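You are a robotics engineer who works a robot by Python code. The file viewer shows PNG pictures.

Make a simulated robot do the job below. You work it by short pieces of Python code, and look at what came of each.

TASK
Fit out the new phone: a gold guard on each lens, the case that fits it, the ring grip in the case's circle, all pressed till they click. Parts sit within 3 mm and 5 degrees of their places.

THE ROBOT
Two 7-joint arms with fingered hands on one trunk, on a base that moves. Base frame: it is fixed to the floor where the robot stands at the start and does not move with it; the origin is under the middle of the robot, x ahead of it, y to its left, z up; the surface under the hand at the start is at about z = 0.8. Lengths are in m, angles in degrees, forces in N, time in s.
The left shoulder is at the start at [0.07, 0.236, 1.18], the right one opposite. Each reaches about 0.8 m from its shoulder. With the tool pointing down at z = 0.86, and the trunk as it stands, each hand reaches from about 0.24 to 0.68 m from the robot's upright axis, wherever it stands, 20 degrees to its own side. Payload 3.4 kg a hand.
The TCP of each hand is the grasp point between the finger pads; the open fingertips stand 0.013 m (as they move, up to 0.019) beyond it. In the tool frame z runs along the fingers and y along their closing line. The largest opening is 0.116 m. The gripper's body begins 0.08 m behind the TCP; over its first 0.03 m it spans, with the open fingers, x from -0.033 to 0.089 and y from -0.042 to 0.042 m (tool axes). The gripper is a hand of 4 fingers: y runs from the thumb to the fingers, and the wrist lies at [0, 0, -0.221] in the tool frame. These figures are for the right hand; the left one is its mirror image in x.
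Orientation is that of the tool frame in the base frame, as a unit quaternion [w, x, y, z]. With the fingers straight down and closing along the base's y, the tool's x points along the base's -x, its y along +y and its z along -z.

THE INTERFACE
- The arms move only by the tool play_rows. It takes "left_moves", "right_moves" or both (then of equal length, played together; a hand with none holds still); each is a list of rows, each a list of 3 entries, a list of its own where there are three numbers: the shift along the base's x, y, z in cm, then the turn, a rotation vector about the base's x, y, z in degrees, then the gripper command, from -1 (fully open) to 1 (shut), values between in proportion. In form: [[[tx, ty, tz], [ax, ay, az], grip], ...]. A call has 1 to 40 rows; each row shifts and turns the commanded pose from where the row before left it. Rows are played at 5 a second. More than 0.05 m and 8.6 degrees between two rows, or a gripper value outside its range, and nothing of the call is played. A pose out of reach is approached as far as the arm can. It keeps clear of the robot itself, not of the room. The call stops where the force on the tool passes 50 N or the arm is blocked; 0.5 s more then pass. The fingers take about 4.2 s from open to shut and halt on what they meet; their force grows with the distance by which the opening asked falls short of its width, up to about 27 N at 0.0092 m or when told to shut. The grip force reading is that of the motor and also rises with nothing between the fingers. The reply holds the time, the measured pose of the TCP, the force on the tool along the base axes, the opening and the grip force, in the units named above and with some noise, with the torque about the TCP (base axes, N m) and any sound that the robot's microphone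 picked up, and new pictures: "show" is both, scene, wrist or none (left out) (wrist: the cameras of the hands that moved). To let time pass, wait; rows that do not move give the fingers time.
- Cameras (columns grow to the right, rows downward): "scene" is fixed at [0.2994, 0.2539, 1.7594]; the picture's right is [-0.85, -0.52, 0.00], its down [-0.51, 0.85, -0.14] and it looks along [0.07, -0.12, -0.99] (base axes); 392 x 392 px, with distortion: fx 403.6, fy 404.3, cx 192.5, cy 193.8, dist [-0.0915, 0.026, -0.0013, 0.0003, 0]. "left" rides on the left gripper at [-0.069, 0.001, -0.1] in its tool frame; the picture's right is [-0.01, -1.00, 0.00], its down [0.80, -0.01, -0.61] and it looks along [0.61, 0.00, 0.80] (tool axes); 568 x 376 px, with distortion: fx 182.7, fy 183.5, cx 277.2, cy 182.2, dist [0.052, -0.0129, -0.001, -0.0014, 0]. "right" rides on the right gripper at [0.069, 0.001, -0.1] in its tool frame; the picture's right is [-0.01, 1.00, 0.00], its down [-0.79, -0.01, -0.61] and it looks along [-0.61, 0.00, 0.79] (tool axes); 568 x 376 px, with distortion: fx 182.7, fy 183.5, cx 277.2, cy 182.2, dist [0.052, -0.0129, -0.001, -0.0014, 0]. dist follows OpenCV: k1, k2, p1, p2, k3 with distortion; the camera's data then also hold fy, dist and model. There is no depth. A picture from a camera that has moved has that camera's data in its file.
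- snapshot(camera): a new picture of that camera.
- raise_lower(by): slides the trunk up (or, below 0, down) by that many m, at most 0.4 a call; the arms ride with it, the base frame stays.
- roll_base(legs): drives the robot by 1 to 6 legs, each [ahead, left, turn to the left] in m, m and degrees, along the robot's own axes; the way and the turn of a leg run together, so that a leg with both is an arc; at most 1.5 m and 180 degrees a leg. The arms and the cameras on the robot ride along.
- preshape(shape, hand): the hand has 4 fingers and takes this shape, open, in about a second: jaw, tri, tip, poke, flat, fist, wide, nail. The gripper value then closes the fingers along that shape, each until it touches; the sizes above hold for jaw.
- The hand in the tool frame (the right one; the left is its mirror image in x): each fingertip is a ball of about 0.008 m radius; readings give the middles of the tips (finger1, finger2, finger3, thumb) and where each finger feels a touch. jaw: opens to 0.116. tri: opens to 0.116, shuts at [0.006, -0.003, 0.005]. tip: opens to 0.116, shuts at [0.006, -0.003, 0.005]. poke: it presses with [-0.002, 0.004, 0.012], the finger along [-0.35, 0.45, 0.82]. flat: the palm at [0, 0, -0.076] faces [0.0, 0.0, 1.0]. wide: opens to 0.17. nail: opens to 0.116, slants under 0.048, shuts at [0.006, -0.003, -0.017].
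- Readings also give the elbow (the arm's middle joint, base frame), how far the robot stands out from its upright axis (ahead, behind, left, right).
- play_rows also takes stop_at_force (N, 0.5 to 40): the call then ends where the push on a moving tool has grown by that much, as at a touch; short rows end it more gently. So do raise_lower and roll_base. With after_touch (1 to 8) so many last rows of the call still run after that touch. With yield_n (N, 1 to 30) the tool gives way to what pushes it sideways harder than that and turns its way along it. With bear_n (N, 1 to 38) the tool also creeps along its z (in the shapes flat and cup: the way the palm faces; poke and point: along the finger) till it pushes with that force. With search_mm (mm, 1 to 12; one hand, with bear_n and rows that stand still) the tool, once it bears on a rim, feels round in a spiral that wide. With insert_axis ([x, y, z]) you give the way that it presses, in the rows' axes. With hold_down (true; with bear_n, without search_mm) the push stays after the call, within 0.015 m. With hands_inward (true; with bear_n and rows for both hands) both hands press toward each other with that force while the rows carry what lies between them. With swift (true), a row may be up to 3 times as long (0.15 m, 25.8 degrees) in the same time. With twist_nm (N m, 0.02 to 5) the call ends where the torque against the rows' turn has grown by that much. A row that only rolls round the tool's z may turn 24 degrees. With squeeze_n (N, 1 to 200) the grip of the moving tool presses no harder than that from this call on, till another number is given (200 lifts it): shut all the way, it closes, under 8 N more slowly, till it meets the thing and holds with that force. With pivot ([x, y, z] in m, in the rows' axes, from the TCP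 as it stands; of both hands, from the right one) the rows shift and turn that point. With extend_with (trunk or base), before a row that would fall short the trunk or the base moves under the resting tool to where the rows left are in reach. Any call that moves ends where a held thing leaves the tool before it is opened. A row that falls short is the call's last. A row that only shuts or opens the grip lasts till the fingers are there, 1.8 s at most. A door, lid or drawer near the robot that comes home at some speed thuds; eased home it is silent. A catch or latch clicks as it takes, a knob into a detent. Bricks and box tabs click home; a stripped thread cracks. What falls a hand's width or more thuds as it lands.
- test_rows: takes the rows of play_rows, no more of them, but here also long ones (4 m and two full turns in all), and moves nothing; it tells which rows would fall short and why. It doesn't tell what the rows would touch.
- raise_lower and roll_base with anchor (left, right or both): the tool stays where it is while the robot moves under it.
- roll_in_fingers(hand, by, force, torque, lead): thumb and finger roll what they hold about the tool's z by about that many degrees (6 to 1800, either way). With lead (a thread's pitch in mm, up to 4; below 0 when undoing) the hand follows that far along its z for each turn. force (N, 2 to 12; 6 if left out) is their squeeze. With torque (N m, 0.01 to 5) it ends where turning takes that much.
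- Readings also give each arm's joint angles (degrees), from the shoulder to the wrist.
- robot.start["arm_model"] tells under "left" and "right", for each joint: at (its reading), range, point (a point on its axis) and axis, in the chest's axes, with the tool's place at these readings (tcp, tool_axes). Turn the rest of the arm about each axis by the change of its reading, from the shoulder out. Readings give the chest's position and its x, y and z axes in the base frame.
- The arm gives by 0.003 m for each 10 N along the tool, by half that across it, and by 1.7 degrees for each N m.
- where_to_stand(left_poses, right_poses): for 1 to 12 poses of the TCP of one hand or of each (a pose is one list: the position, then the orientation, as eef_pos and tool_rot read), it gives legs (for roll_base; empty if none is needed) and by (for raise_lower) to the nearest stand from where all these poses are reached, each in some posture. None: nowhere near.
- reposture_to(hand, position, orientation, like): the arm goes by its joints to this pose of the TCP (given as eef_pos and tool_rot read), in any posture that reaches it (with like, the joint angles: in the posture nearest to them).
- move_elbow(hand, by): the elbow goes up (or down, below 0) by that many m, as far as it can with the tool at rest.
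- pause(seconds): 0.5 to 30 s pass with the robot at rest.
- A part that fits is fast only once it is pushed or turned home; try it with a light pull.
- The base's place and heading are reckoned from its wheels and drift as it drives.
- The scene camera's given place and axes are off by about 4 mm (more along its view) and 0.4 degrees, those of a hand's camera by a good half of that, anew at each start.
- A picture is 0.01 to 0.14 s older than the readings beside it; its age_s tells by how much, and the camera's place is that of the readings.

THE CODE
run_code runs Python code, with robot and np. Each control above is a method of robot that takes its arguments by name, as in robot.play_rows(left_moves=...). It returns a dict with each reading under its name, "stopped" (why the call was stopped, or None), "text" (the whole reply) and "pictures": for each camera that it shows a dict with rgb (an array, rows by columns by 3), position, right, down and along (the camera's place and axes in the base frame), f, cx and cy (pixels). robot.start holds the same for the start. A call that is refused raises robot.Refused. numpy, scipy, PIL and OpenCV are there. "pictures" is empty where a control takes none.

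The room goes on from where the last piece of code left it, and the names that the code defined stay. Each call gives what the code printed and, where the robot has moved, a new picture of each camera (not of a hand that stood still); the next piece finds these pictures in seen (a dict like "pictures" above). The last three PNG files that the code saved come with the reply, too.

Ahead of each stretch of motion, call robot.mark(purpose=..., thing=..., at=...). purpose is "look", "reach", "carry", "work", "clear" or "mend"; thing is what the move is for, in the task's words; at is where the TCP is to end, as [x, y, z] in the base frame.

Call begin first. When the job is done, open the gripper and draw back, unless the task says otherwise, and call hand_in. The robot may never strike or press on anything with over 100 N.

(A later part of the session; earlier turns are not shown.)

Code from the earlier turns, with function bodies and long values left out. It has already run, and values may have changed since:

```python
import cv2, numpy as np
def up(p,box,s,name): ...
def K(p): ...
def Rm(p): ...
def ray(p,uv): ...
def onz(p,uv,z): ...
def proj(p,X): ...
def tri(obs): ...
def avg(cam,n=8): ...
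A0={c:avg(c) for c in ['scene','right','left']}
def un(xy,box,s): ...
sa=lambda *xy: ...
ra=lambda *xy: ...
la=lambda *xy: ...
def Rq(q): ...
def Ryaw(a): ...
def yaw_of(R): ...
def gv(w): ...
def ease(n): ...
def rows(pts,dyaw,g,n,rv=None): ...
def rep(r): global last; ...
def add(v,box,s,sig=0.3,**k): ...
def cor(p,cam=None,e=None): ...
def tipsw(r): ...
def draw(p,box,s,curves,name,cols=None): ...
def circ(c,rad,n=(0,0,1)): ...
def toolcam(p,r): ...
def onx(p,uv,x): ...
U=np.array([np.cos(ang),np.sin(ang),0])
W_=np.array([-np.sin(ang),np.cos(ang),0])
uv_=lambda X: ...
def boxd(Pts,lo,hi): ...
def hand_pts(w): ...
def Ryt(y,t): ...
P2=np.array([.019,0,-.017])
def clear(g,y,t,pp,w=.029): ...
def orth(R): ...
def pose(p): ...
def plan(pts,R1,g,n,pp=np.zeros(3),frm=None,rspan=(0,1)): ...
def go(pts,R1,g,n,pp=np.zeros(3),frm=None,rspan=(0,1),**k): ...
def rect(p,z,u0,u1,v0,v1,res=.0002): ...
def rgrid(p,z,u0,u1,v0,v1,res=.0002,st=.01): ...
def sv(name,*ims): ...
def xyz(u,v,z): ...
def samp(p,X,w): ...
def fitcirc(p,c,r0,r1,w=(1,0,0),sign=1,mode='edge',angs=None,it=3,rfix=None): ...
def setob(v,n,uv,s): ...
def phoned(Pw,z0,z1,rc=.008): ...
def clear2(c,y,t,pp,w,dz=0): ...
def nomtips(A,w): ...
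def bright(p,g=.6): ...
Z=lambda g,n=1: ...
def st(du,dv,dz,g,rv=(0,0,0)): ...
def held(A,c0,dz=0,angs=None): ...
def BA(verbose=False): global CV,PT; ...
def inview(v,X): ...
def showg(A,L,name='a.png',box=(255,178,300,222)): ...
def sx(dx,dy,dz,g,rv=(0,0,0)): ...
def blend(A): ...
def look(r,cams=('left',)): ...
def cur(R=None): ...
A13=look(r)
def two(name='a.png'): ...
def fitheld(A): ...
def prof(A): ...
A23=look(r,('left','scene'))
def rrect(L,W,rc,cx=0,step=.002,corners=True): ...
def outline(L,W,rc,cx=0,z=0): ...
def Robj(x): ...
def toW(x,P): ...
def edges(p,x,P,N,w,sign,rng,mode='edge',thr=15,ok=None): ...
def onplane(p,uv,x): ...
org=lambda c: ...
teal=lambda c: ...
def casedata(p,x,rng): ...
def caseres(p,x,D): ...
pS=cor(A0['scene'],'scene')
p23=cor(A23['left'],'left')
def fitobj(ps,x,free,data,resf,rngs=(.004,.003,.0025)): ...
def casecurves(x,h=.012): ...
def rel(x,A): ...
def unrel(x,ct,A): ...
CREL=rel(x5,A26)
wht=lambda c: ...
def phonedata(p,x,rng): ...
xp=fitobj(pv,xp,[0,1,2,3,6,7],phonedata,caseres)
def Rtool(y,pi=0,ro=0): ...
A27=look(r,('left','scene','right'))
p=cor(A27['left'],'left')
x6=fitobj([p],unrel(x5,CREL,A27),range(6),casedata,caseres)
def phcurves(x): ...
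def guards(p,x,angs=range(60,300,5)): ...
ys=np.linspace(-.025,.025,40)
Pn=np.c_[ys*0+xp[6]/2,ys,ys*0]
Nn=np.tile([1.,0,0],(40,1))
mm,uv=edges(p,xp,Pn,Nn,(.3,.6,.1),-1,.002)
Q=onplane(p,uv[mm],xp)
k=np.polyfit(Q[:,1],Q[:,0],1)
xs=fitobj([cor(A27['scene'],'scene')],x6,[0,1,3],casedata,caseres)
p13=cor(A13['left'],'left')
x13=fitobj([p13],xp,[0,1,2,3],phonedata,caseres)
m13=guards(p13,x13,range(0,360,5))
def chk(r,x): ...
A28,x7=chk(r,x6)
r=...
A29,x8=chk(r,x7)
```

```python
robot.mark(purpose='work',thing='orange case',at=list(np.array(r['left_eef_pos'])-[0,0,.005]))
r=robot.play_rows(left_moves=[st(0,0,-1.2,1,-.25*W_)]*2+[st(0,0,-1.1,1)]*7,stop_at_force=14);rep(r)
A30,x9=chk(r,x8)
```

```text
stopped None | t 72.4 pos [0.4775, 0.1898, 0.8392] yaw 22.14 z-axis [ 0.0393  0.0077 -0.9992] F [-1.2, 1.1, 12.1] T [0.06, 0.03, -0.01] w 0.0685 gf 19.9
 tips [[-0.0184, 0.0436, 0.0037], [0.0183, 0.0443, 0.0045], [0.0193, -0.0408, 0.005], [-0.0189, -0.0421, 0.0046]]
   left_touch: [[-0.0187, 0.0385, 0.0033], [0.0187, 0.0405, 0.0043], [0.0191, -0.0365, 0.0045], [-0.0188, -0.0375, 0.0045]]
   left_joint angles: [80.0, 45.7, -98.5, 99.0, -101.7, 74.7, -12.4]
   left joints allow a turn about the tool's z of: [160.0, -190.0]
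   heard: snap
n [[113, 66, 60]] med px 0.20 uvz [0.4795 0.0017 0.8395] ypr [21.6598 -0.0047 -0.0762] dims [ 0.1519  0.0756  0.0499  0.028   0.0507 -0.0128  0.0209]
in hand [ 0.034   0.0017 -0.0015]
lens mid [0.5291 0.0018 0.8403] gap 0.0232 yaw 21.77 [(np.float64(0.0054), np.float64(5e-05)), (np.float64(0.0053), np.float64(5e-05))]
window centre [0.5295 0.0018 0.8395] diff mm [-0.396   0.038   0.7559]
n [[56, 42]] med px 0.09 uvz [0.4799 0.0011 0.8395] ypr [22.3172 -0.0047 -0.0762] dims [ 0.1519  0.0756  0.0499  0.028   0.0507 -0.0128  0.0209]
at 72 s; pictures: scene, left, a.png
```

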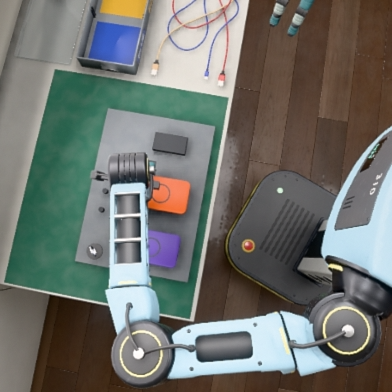

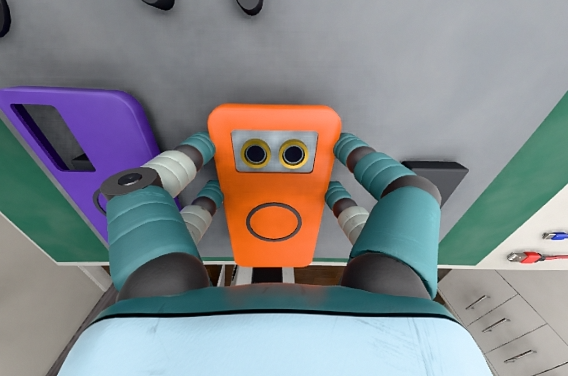

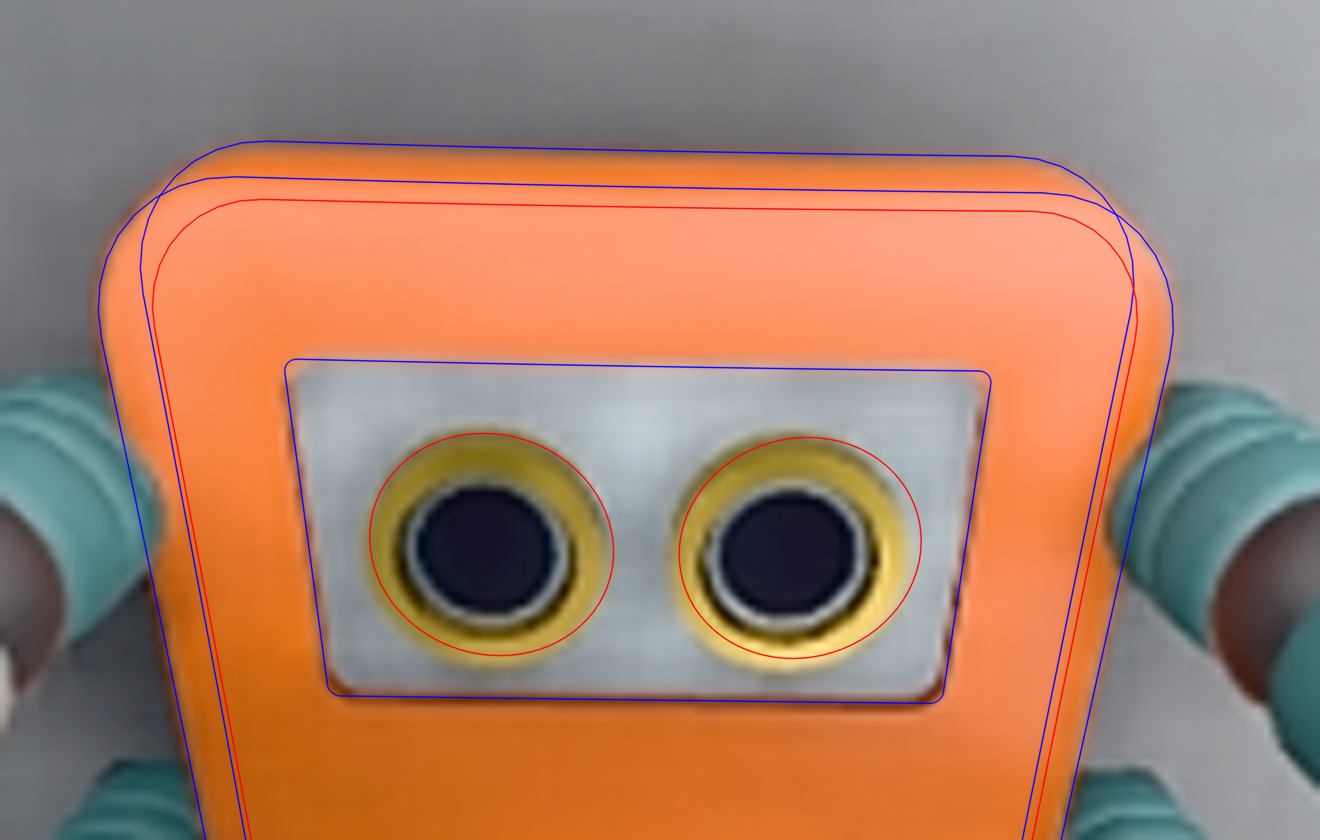

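```python
r=robot.play_rows(left_moves=[st(0,0,2.2,1),st(0,0,2.2,1),st(0,0,1.6,1),st(0,0,1.2,1)]+Z(1,3));rep(r)
A31,x10=chk(r,x9)
up(A27['left'],(0,0,70,50),14,'b.png');up(A23['left'],(240,248,290,290),18,'t1.png');up(A0['right'],(425,110,475,152),18,'t2.png');two('c.png')
```

```text
stopped None | t 73.8 pos [0.4781, 0.1909, 0.8403] yaw 22.14 z-axis [ 0.0357  0.005  -0.9993] F [-0.9, 0.3, -1.2] T [0.02, -0.02, 0.05] w 0.0686 gf 19.6
 tips [[-0.0184, 0.0436, 0.0037], [0.0183, 0.0443, 0.0045], [0.0193, -0.0408, 0.005], [-0.0189, -0.0421, 0.0046]]
   left_mean force: [-0.02, -0.53, -0.29]
   left_touch: [[-0.0194, 0.0397, 0.0052], [0.0197, 0.039, 0.0049], [0.0192, -0.0369, 0.0038], [-0.0185, -0.0367, 0.0037]]
   left_joint angles: [80.1, 46.0, -98.4, 99.5, -101.6, 74.9, -12.3]
   left joints allow a turn about the tool's z of: [160.0, -180.0]
n [[114, 66, 60]] med px 0.18 uvz [0.48   0.0027 0.84  ] ypr [21.7005 -0.0023 -0.3153] dims [ 0.1519  0.0756  0.0499  0.028   0.0507 -0.0128  0.0209]
in hand [ 0.034   0.0017 -0.0007]
lens mid [0.5293 0.0028 0.8403] gap 0.0233 yaw 21.41 [(np.float64(0.0054), np.float64(5e-05)), (np.float64(0.0053), np.float64(0.00011))]
window centre [0.5299 0.0028 0.84  ] diff mm [-0.6194 -0.0552  0.2241]
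n [[56, 42]] med px 0.09 uvz [0.4802 0.0017 0.84  ] ypr [22.0496 -0.0023 -0.3153] dims [ 0.1519  0.0756  0.0499  0.028   0.0507 -0.0128  0.0209]
at 74 s; pictures: scene, a.png, b.png, c.png
```

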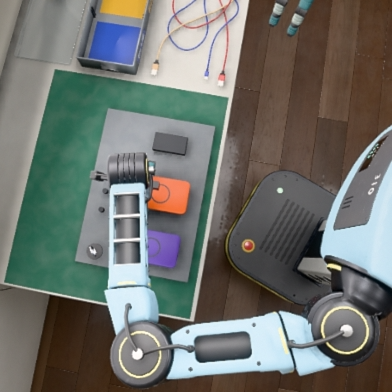

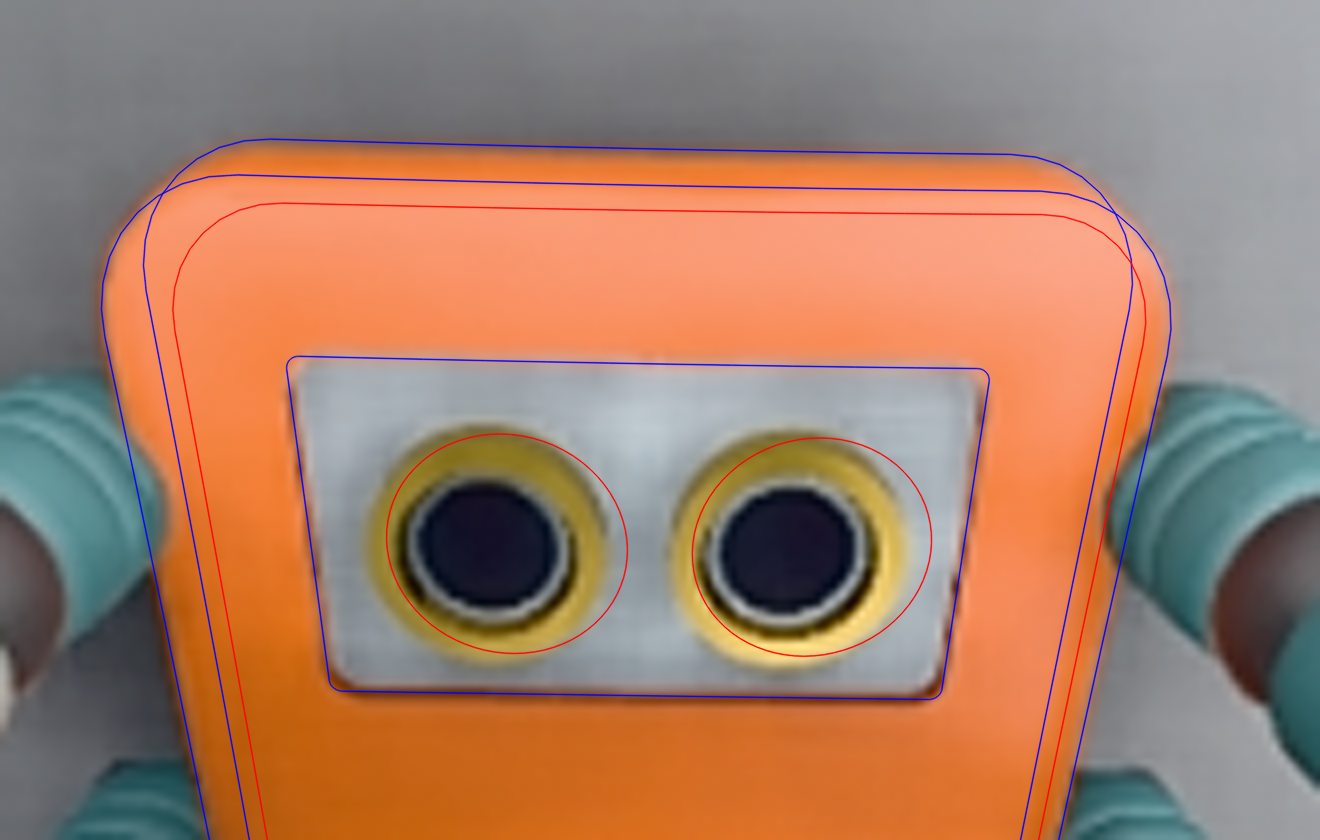

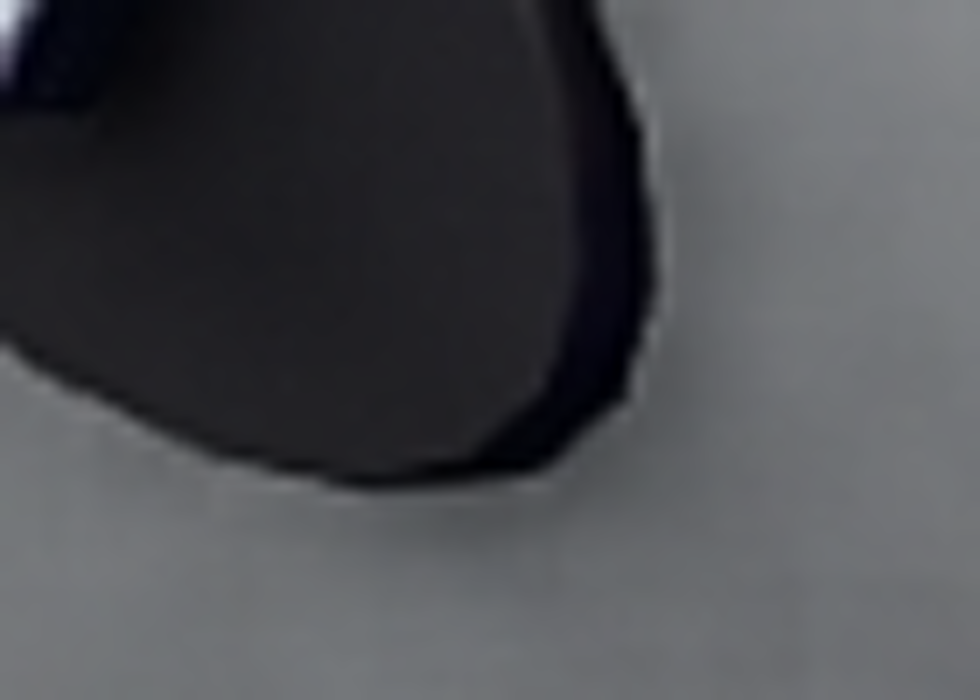

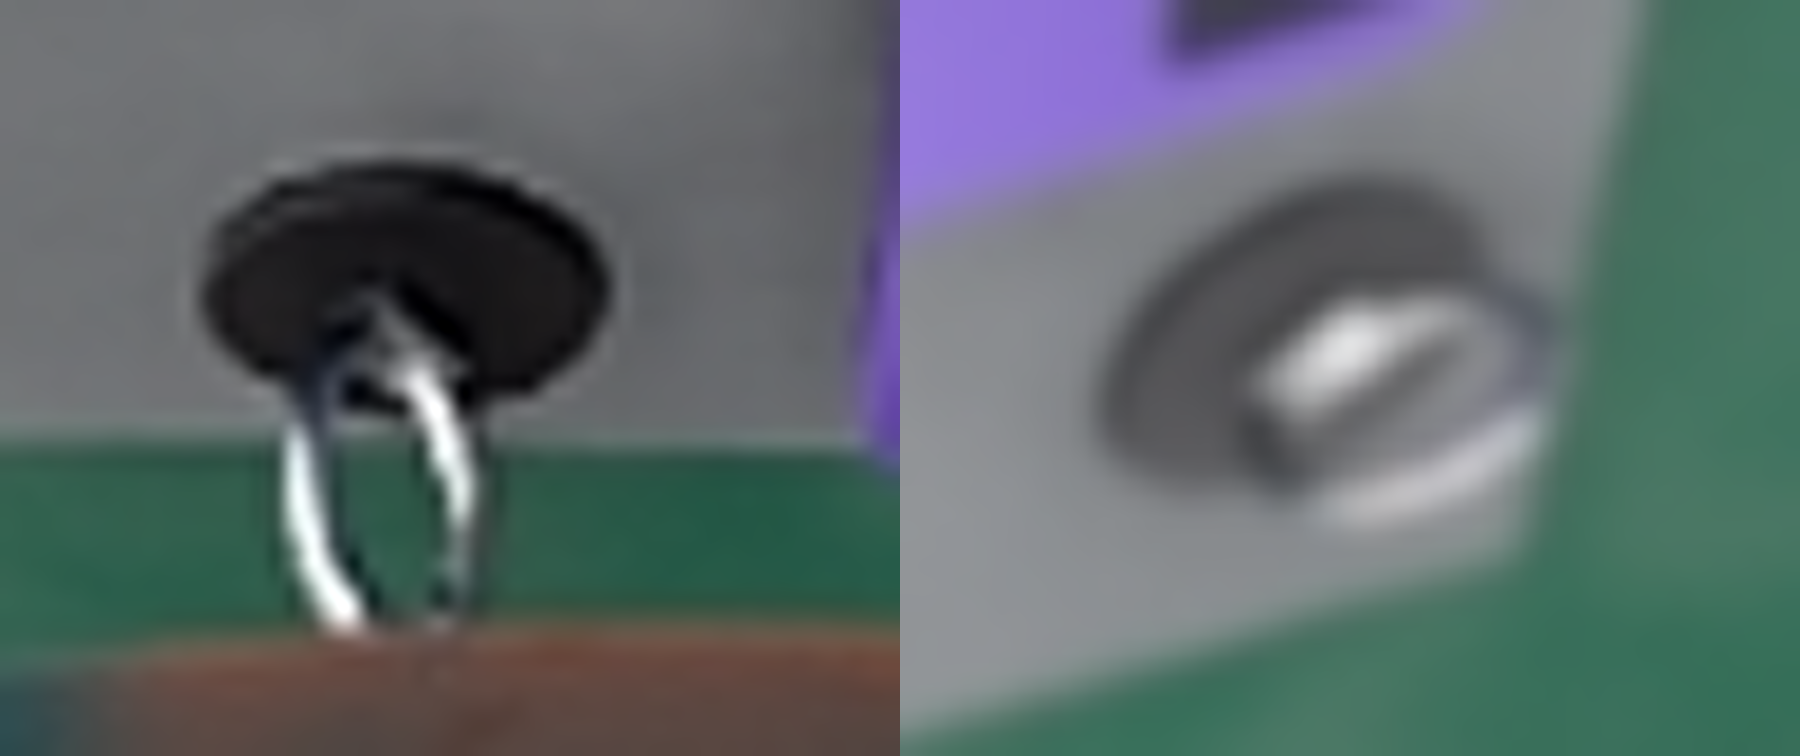

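```python
r=robot.play_rows(left_moves=[st(0,0,1.1,1),st(0,0,1.1,1)]+Z(1,3));rep(r)
A32,x11=chk(r,x10)
sv('b.png',rgrid(pS,.811,.53,.65,.08,.21),rgrid(p23,.811,.53,.65,.08,.21),rgrid(CV['l8'],.811,.53,.65,.08,.21))
sv('c.png',rgrid(cor(A27['left'],'left'),.8255,.49,.61,.07,.2),rgrid(cor(A27['left'],'left'),.811,.53,.65,.07,.2))
```

```text
stopped None | t 74.9 pos [0.479, 0.1893, 0.8424] yaw 22.03 z-axis [ 0.0377  0.0053 -0.9993] F [0.4, 0.1, -2.3] T [0.02, -0.1, 0.02] w 0.0686 gf 20.0
 tips [[-0.0184, 0.0436, 0.0037], [0.0183, 0.0443, 0.0045], [0.0193, -0.0408, 0.005], [-0.0189, -0.0421, 0.0046]]
   left_mean force: [-0.42, -0.39, -2.12]
   left_touch: [[-0.0188, 0.0389, 0.0045], [0.0192, 0.0391, 0.0051], [0.0187, -0.0363, 0.0043], [-0.0203, -0.0373, 0.0037]]
   left_joint angles: [80.3, 46.1, -98.3, 99.8, -101.6, 75.1, -12.1]
   left joints allow a turn about the tool's z of: [160.0, -180.0]
n [[113, 66, 60]] med px 0.20 uvz [0.4801 0.0011 0.8418] ypr [21.5712 -0.5589 -0.3118] dims [ 0.1519  0.0756  0.0499  0.028   0.0507 -0.0128  0.0209]
in hand [ 0.0341  0.0017 -0.0003]
lens mid [0.5282 0.0011 0.8403] gap 0.0237 yaw 21.37 [(np.float64(0.0055), np.float64(5e-05)), (np.float64(0.0055), np.float64(5e-05))]
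window centre [0.53   0.001  0.8423] diff mm [-1.7192  0.0214 -1.987 ]
n [[58, 42]] med px 0.10 uvz [0.48   0.0014 0.8418] ypr [22.2933 -0.5589 -0.3118] dims [ 0.1519  0.0756  0.0499  0.028   0.0507 -0.0128  0.0209]
at 75 s; pictures: scene, a.png, b.png, c.png
```

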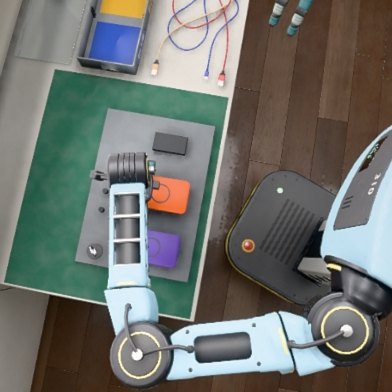

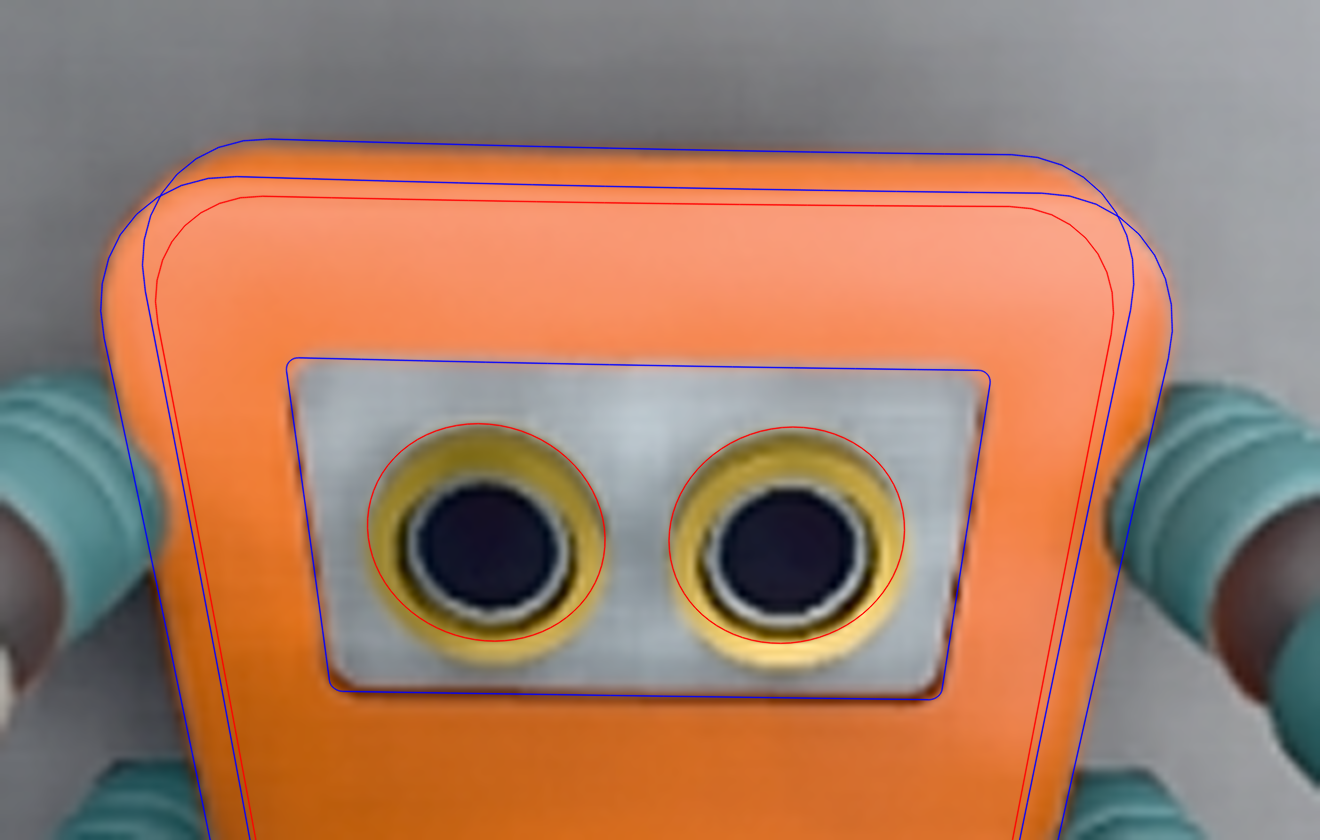

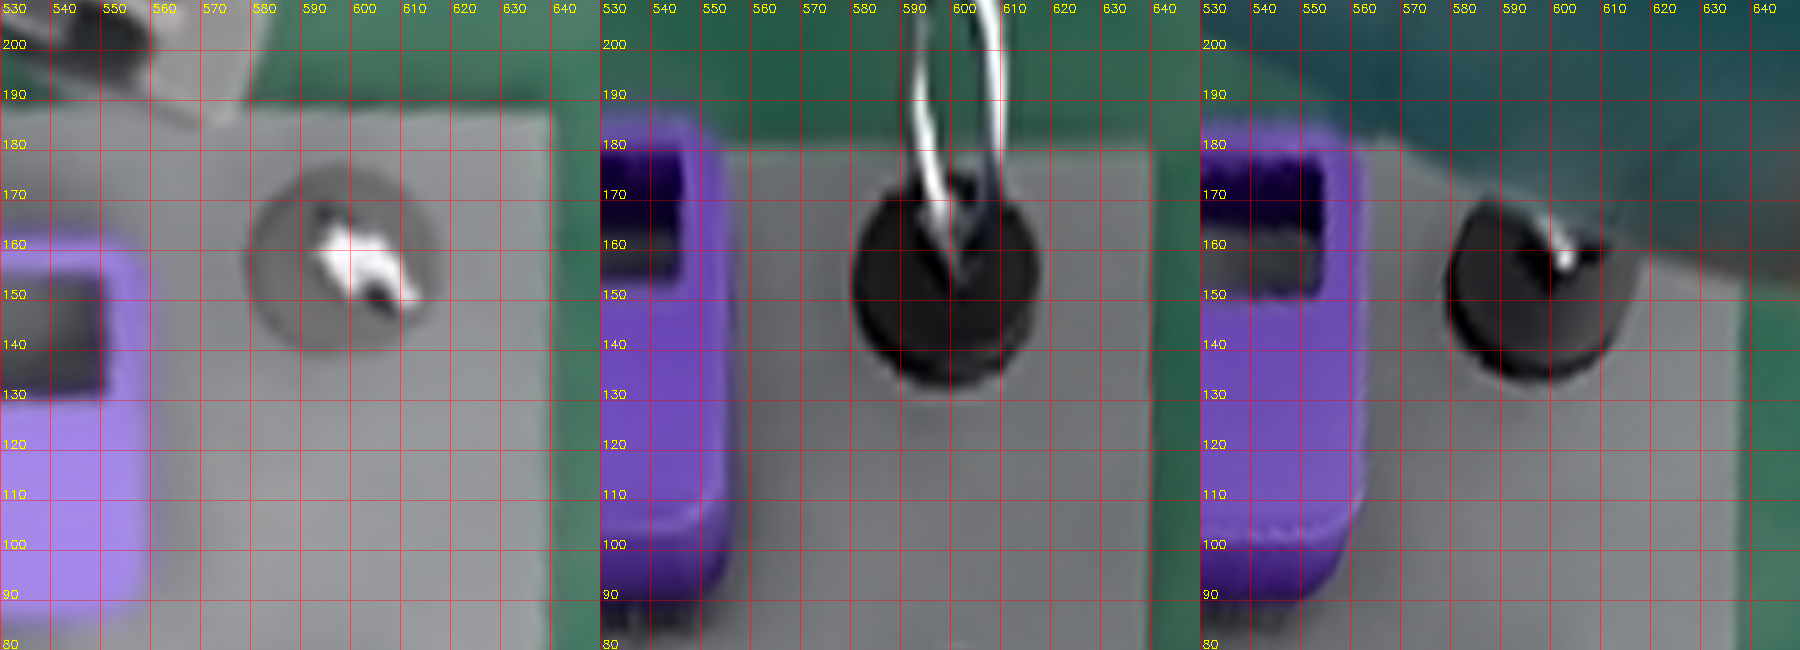

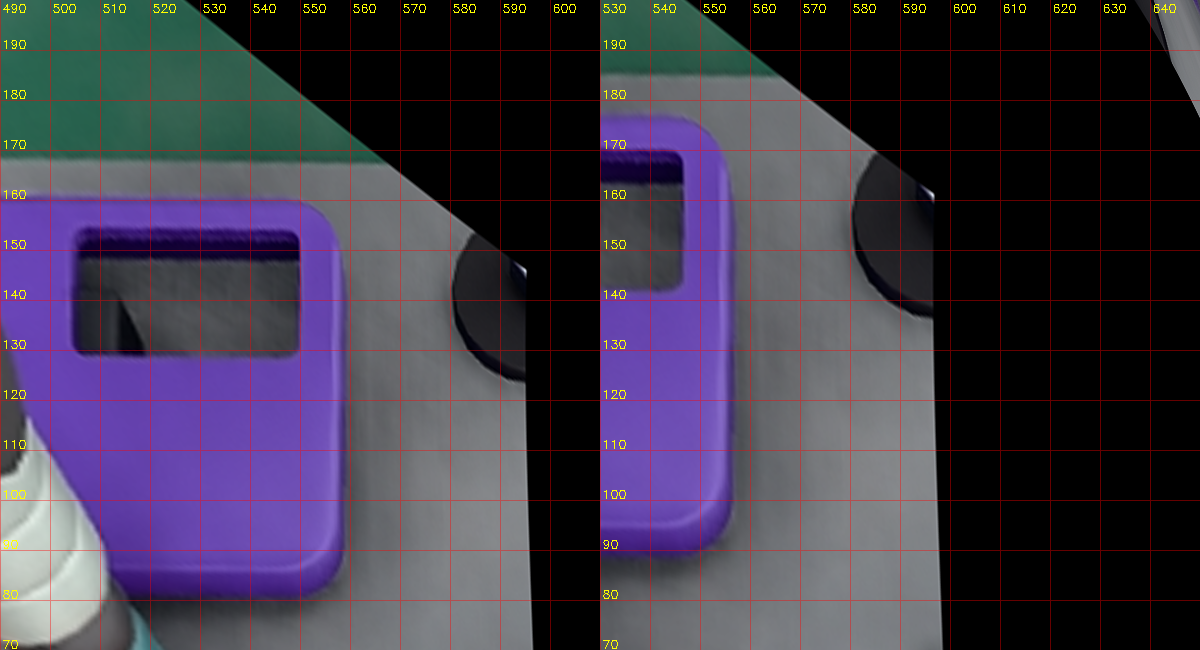

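```python
robot.mark(purpose='clear',thing='orange case',at=list(np.array(r['left_eef_pos'])+[0,0,.025]))
r=robot.play_rows(left_moves=[st(0,0,-1.6,1),st(0,0,-1.2,1)]+Z(1,1)+Z(gv(.095),1));rep(r)
r=robot.preshape(shape='nail',hand='left');rep(r)
A33=look(r,('left','scene'))
RG=xyz(.5985,.157,.8105);Rr=Ryt(0,-4)
robot.mark(purpose='reach',thing='ring grip',at=list(np.r_[RG[:2],.817]-Rr@P2))
T0,R0_=cur();s0=T0+R0_@P2
r=go([s0+[0.001,0.003,.026],xyz(.545,.075,.893),xyz(.592,.148,.878),np.r_[RG[:2],.862]],Rr,[-1]*3+[gv(.037)]*15,18,P2,cur(),(.1,.95))
A34=look(r);p=cor(A34['left'],'left');T,R=pose(A34['left']);print(uv_(T+R@P2))
up(bright(p),(215,130,345,240),9,'a.png')
sv('b.png',rgrid(bright(p),.8105,.55,.65,.11,.2,.0001,.005))
```

```text
stopped None | t 76.5 pos [0.4781, 0.1897, 0.8399] yaw 22.14 z-axis [ 0.0377  0.0053 -0.9993] F [0.0, 0.2, -0.5] T [0.02, -0.01, 0.02] w 0.0968 gf 0.0
 tips [[-0.0189, 0.0564, 0.0053], [0.019, 0.055, 0.0051], [0.0191, -0.0563, 0.0049], [-0.0186, -0.0554, 0.0056]]
   left_mean force: [0.08, 0.04, -0.61]
   left_joint angles: [80.1, 46.1, -98.4, 99.6, -101.7, 74.9, -12.2]
   left joints allow a turn about the tool's z of: [160.0, -180.0]
stopped None | t 77.4 pos [0.4781, 0.1897, 0.8399] yaw 22.14 z-axis [ 0.0377  0.0053 -0.9993] F [-0.7, 0.3, 0.2] T [0.0, 0.0, 0.02] w 0.1153 gf 0.1
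 tips [[-0.0187, 0.0655, 0.0053], [0.018, 0.0655, 0.0047], [0.0192, -0.0658, 0.0046], [-0.0191, -0.0665, 0.0044]]
   left_joint angles: [80.1, 46.1, -98.4, 99.7, -101.7, 74.9, -12.2]
stopped None | t 81.6 pos [0.5201, 0.3666, 0.8471] yaw -0.12 z-axis [ 0.0619 -0.0021 -0.9981] F [-0.5, 0.4, 0.0] T [-0.02, -0.03, -0.01] w 0.0363 gf 0.1
 tips [[-0.0188, 0.0245, -0.0171], [0.0195, 0.025, -0.0161], [0.0187, -0.0256, -0.016], [-0.0176, -0.025, -0.0171]]
   left_joint angles: [80.4, 60.9, -96.9, 84.8, -95.0, 70.9, -64.9]
   left joints allow a turn about the tool's z of: [100.0, -230.0]
 aim [0.5188 0.3663 0.8464]
[0.5993 0.1564 0.8629]
at 82 s; pictures: scene, left, a.png, b.png
```

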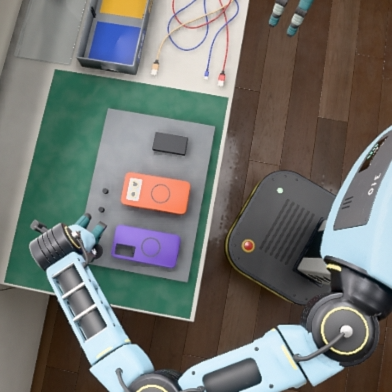

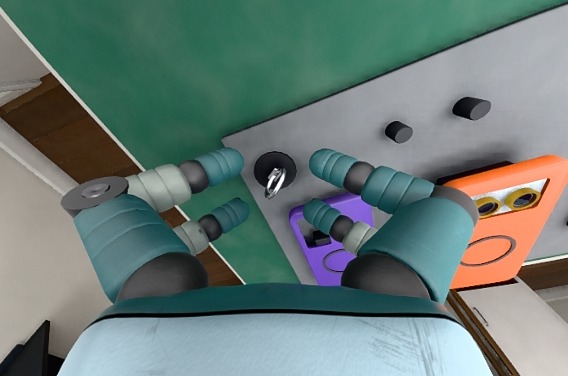

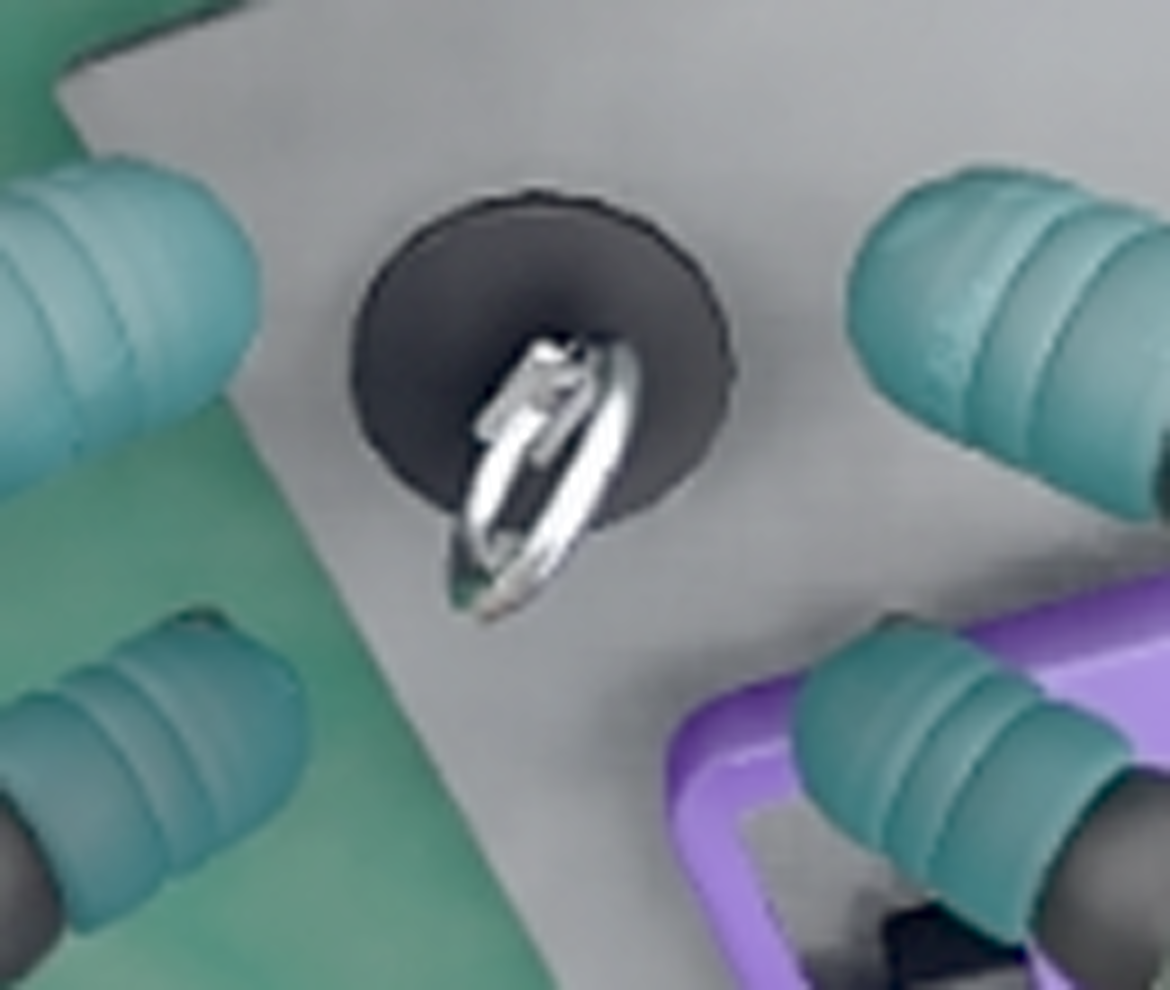

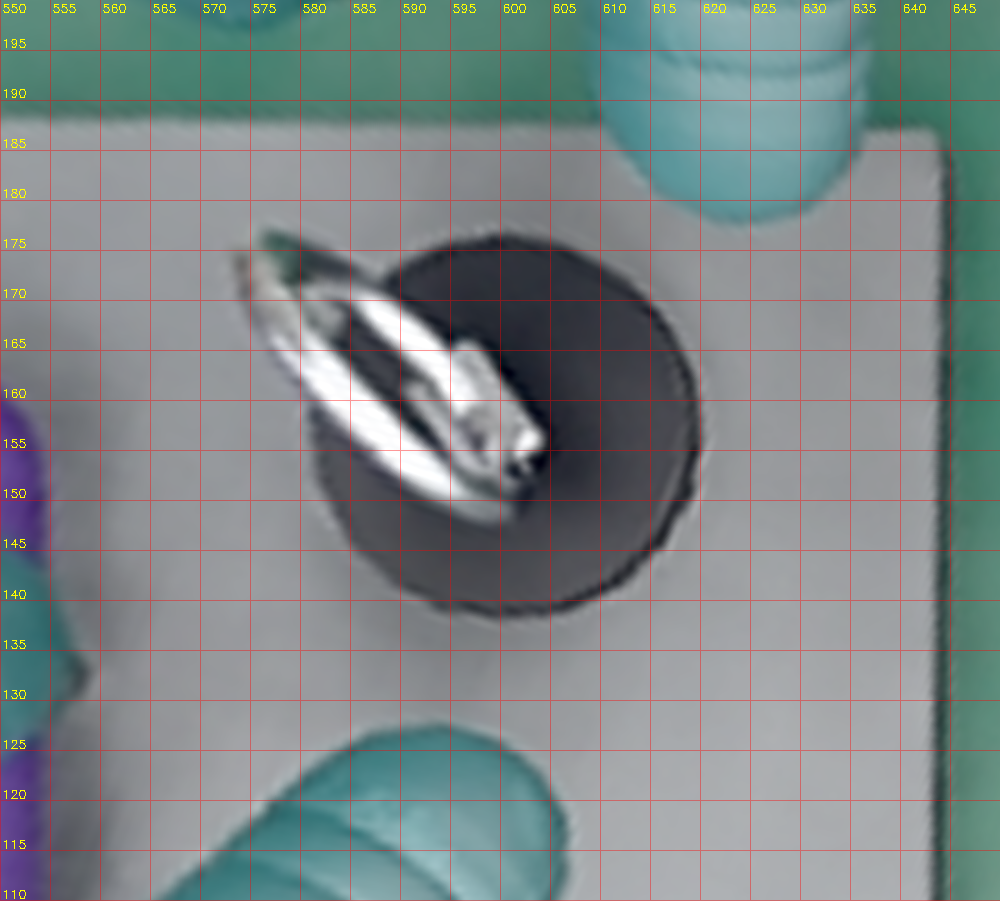

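```python
c,rad,e=fitcirc(p,xyz(.600,.1577,.8108),.016,.022,w=(.3,.6,.1),angs=list(range(60,125,4))+list(range(185,255,4)),rfix=.019);print(uv_(c),e)
cb,rad,e=fitcirc(p,xyz(.600,.1577,.808),.016,.022,w=(.3,.6,.1),angs=list(range(-105,65,4)));print(uv_(cb),rad,e)
RG=(c+cb)/2
N2=P2+[0,0,.008]
r=go([np.r_[RG[:2],.84],np.r_[RG[:2],.8135]],Rr,gv(.037),7,N2,(T+R@N2-Rr@N2,Rr),stop_at_force=2)
def disc(A,zb):
    p=cor(A['left'],'left');T,R=pose(A['left']);n=T+R@N2;a0=np.degrees(np.arctan2(-R[:,0]@W_,-R[:,0]@U))
    cb,rad,e=fitcirc(p,np.r_[n[:2],zb],.0165,.0215,w=(.3,.6,.1),angs=a0+np.arange(-60,61,4),rfix=.019)
    ct,rad,e2=fitcirc(p,np.r_[n[:2],zb+.003],.0165,.0215,w=(.3,.6,.1),angs=a0+np.r_[125:145:3,190:235:3],rfix=.019)
    print('nail mid',uv_(n),'bottom',uv_(cb),'%.5f'%e,'top',uv_(ct),'%.5f'%e2,'tool',R.T@(cb-T));return p,T,R,cb,ct
A35=look(r);p,T,R,cb,ct=disc(A35,.808)
draw(bright(p),(215,140,345,260),8,[circ(cb,.019),circ(cb+[0,0,.003],.019)],'a.png')
```

```text
[0.6002 0.1574 0.8108] 6.498158112360625e-05
[0.5999 0.1576 0.808 ] 0.019191180801536468 8.823679377737217e-05
stopped None | t 83.8 pos [0.5178, 0.3669, 0.8078] yaw -0.00 z-axis [ 0.066  -0.002  -0.9978] F [-0.8, -0.5, -0.4] T [0.01, 0.02, 0.0] w 0.0363 gf 0.1
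 tips [[-0.0188, 0.0245, -0.0171], [0.0195, 0.025, -0.0161], [0.0187, -0.0256, -0.016], [-0.0176, -0.025, -0.0171]]
   left_joint angles: [78.3, 58.6, -100.7, 81.3, -94.8, 65.2, -65.4]
   left joints allow a turn about the tool's z of: [100.0, -230.0]
 aim [0.5195 0.3673 0.8058]
nail mid [0.5979 0.1578 0.8151] bottom [0.5984 0.1581 0.808 ] 0.00005 top [0.5989 0.1579 0.811 ] 0.00012 tool [ 0.0191  0.0005 -0.0018]
at 84 s; pictures: scene, left, a.png
```

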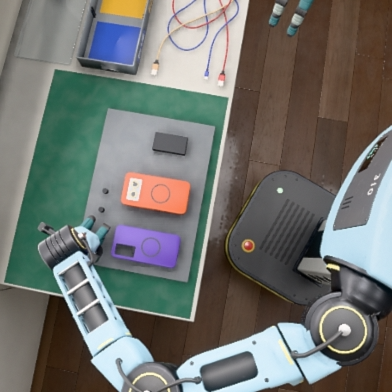

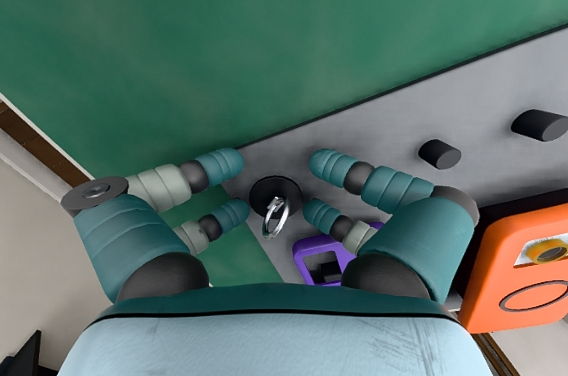

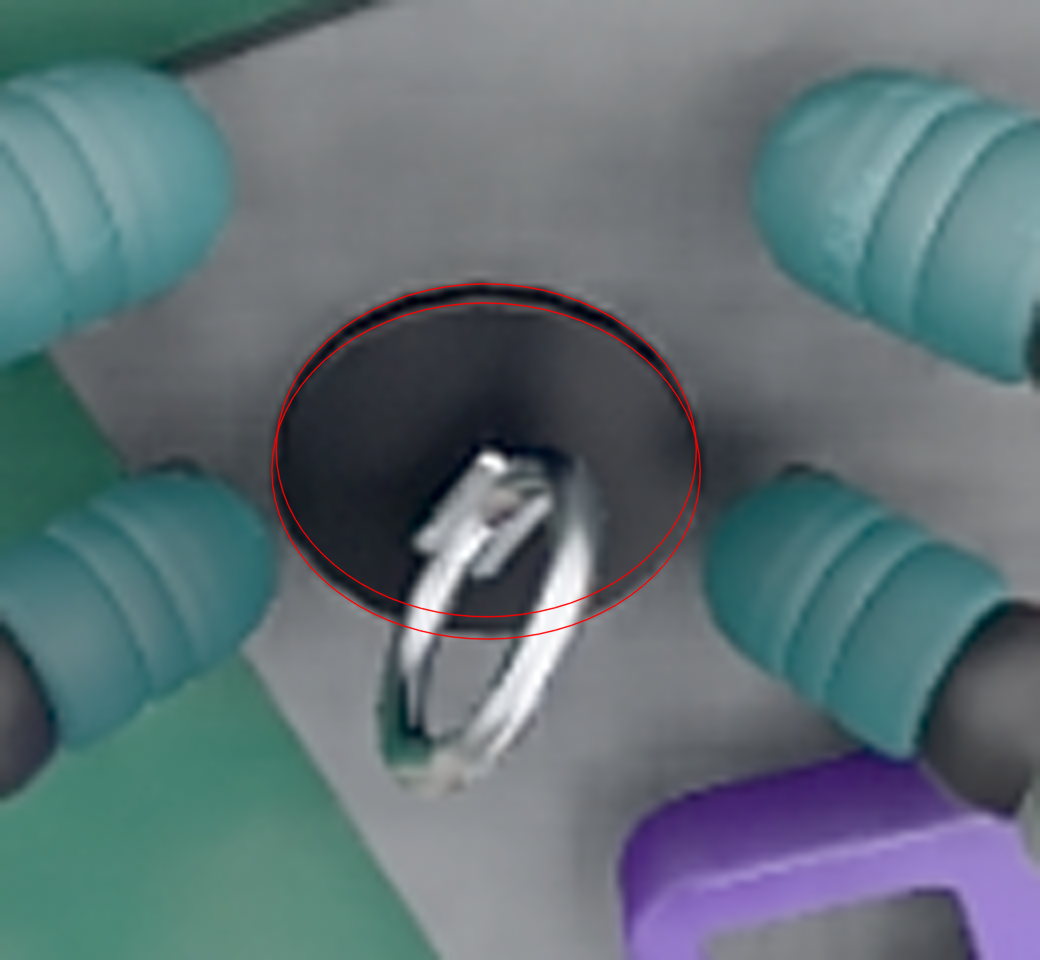

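```python
g=gv(.037)
r=robot.play_rows(left_moves=[st(.4,.15,-2.5,g),st(.3,.1,-2,g)]+[st(0,0,-1.4,g)]*5,stop_at_force=2);rep(r)
A36=look(r);T,R=pose(A36['left']);p,T,R,cb,ct=disc(A36,(T+R@N2)[2]-.0012)
GR=gv(.014)
if np.abs((R.T@(cb-T))[:2]-[.019,0]).max()<.002:
    r=robot.play_rows(left_moves=Z(GR,2),squeeze_n=6,bear_n=2.5);rep(r)
    A37=look(r);up(bright(A37['left']),(215,140,345,260),8,'a.png')
```

```text
stopped stopped in row 5 (left hand): the force on the tool changed by as much as was asked; the commanded pose now lies on the row's line, as far along as the tool got | t 85.2 pos [0.5177, 0.3675, 0.8024] yaw -0.00 z-axis [ 0.0619  0.     -0.9981] F [0.8, -0.1, 0.3] T [0.0, 0.01, -0.02] w 0.0363 gf 0.1
 tips [[-0.0188, 0.0245, -0.0171], [0.0195, 0.0246, -0.0168], [0.0191, -0.0259, -0.017], [-0.0176, -0.025, -0.0171]]
   left_joint angles: [77.8, 58.3, -100.7, 80.9, -94.9, 64.7, -65.5]
   left joints allow a turn about the tool's z of: [100.0, -230.0]
   stopped in row 5 (left hand): the force on the tool changed by as much as was asked; the commanded pose now lies on the row's line, as far along as the tool got
nail mid [0.5982 0.1583 0.8102] bottom [0.5996 0.158  0.809 ] 0.00007 top [0.6009 0.1576 0.812 ] 0.00019 tool [ 0.0176  0.0003 -0.0077]
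stopped None | t 90.5 pos [0.5181, 0.3679, 0.8027] yaw 0.11 z-axis [ 0.0619  0.0001 -0.9981] F [-0.4, 0.4, 1.9] T [0.0, 0.02, 0.0] w 0.0219 gf 6.4
 tips [[-0.0193, 0.0145, -0.02], [0.0189, 0.0213, -0.0169], [0.0192, -0.0199, -0.0168], [-0.0195, -0.0167, -0.0186]]
   left_mean force: [-0.45, -0.25, 1.62]
   left_touch: [-, [0.0186, 0.0192, -0.009], [0.0182, -0.0175, -0.0079], -]
   left_joint angles: [77.8, 58.2, -100.7, 80.5, -94.8, 64.7, -65.7]
   left joints allow a turn about the tool's z of: [100.0, -230.0]
at 91 s; pictures: scene, left, a.png
```

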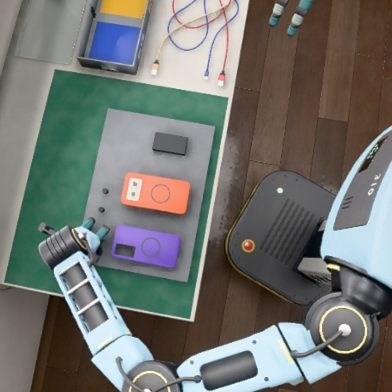

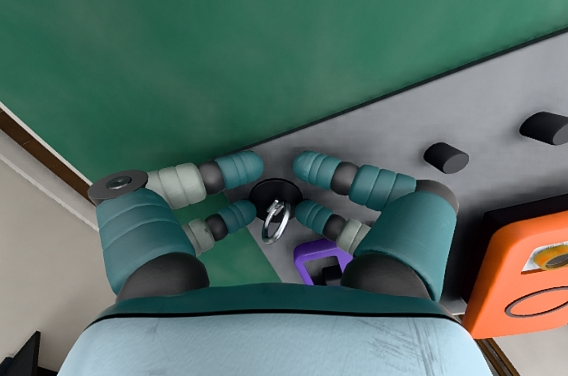

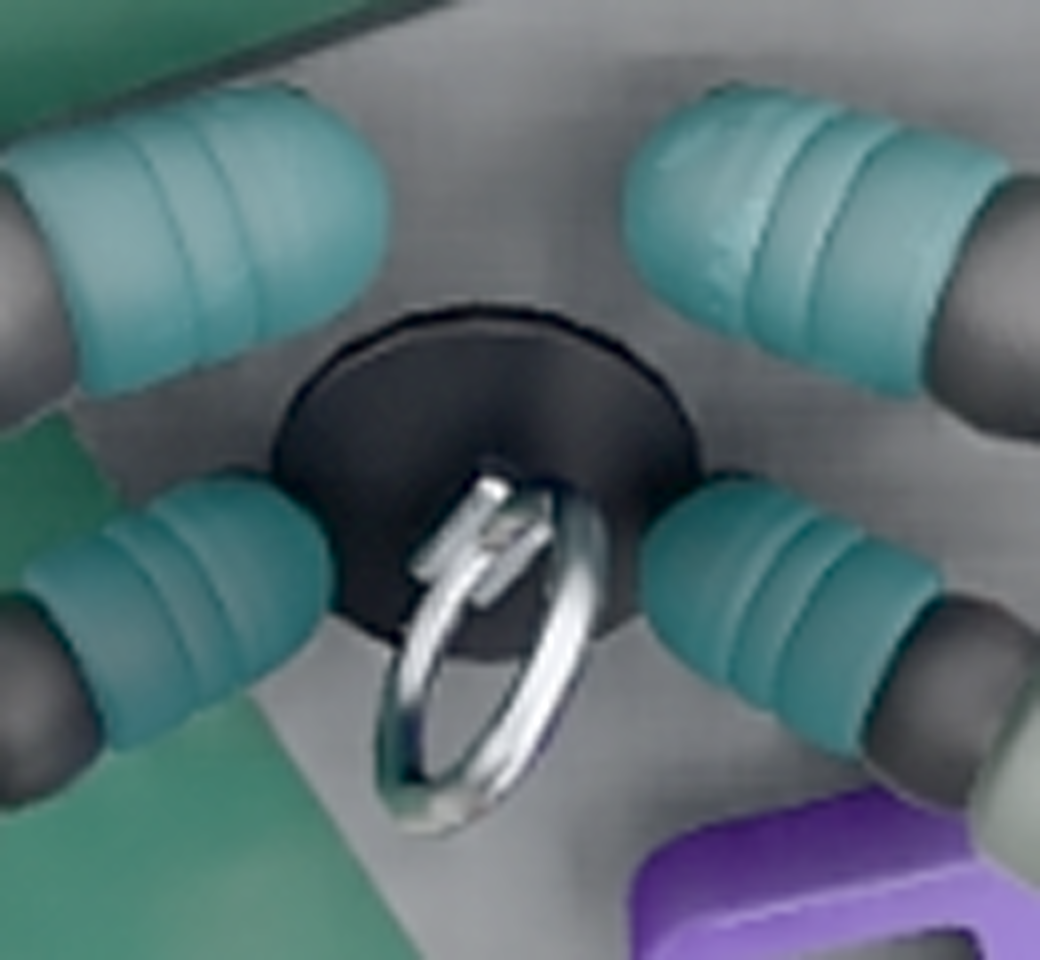

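```python
p33=cor(A33['left'],'left');xc33=fitobj([p33],x9,range(6),casedata,caseres)
CC=toW(xc33,np.array([xc33[11],0,0]));print(uv_(CC))
c,rad,e=fitcirc(p33,CC,.016,.026,w=(1,.5,0),sign=-1,mode='ridge');print(uv_(c),rad,e)
robot.mark(purpose='carry',thing='ring grip',at=list(CC+[0,0,.001]-Ryt(-39,-4)@N2))
r=robot.play_rows(left_moves=[st(0,0,2,GR),st(0,0,4,GR),st(0,0,6,GR)]);rep(r)
A38=look(r,('left','scene'));up(bright(A37['left']),(235,165,320,255),9,'t1.png');up(bright(A38['left']),(235,165,320,255),9,'t2.png');two()
fitobj([cor(A38['scene'],'scene')],xc33,[0,1,3],casedata,caseres);
p36=cor(A36['left'],'left');sv('b.png',rgrid(bright(p36),.816,.57,.63,.13,.19,.0001,.005),rgrid(bright(cor(A34['left'],'left')),.816,.57,.63,.13,.19,.0001,.005))
```

```text
n [[153, 66, 60]] med px 0.18 uvz [0.4796 0.0015 0.8393] ypr [21.7012  0.041   0.2166] dims [ 0.1519  0.0756  0.0499  0.028   0.0507 -0.0128  0.0209]
[0.4668 0.0015 0.8393]
[0.4678 0.0019 0.8393] 0.020928185144200556 0.00023261940687010693
stopped None | t 92.7 pos [0.518, 0.3676, 0.8143] yaw 0.11 z-axis [ 0.0639 -0.0019 -0.998 ] F [-0.1, -0.4, -0.6] T [0.02, -0.02, 0.01] w 0.0219 gf 5.9
 tips [[-0.0193, 0.0145, -0.02], [0.0189, 0.0213, -0.0169], [0.0192, -0.0199, -0.0168], [-0.0195, -0.0167, -0.0186]]
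   left_touch: [-, [0.0179, 0.019, -0.0084], [0.0181, -0.0175, -0.0076], -]
   left_joint angles: [78.9, 59.2, -100.2, 82.1, -94.8, 66.2, -65.4]
   left joints allow a turn about the tool's z of: [100.0, -230.0]
n [[95, 22, 60]] med px 0.12 uvz [0.4799 0.0013 0.8393] ypr [21.5823  0.041   0.2166] dims [ 0.1519  0.0756  0.0499  0.028   0.0507 -0.0128  0.0209]
at 94 s; pictures: scene, left, a.png, b.png
```

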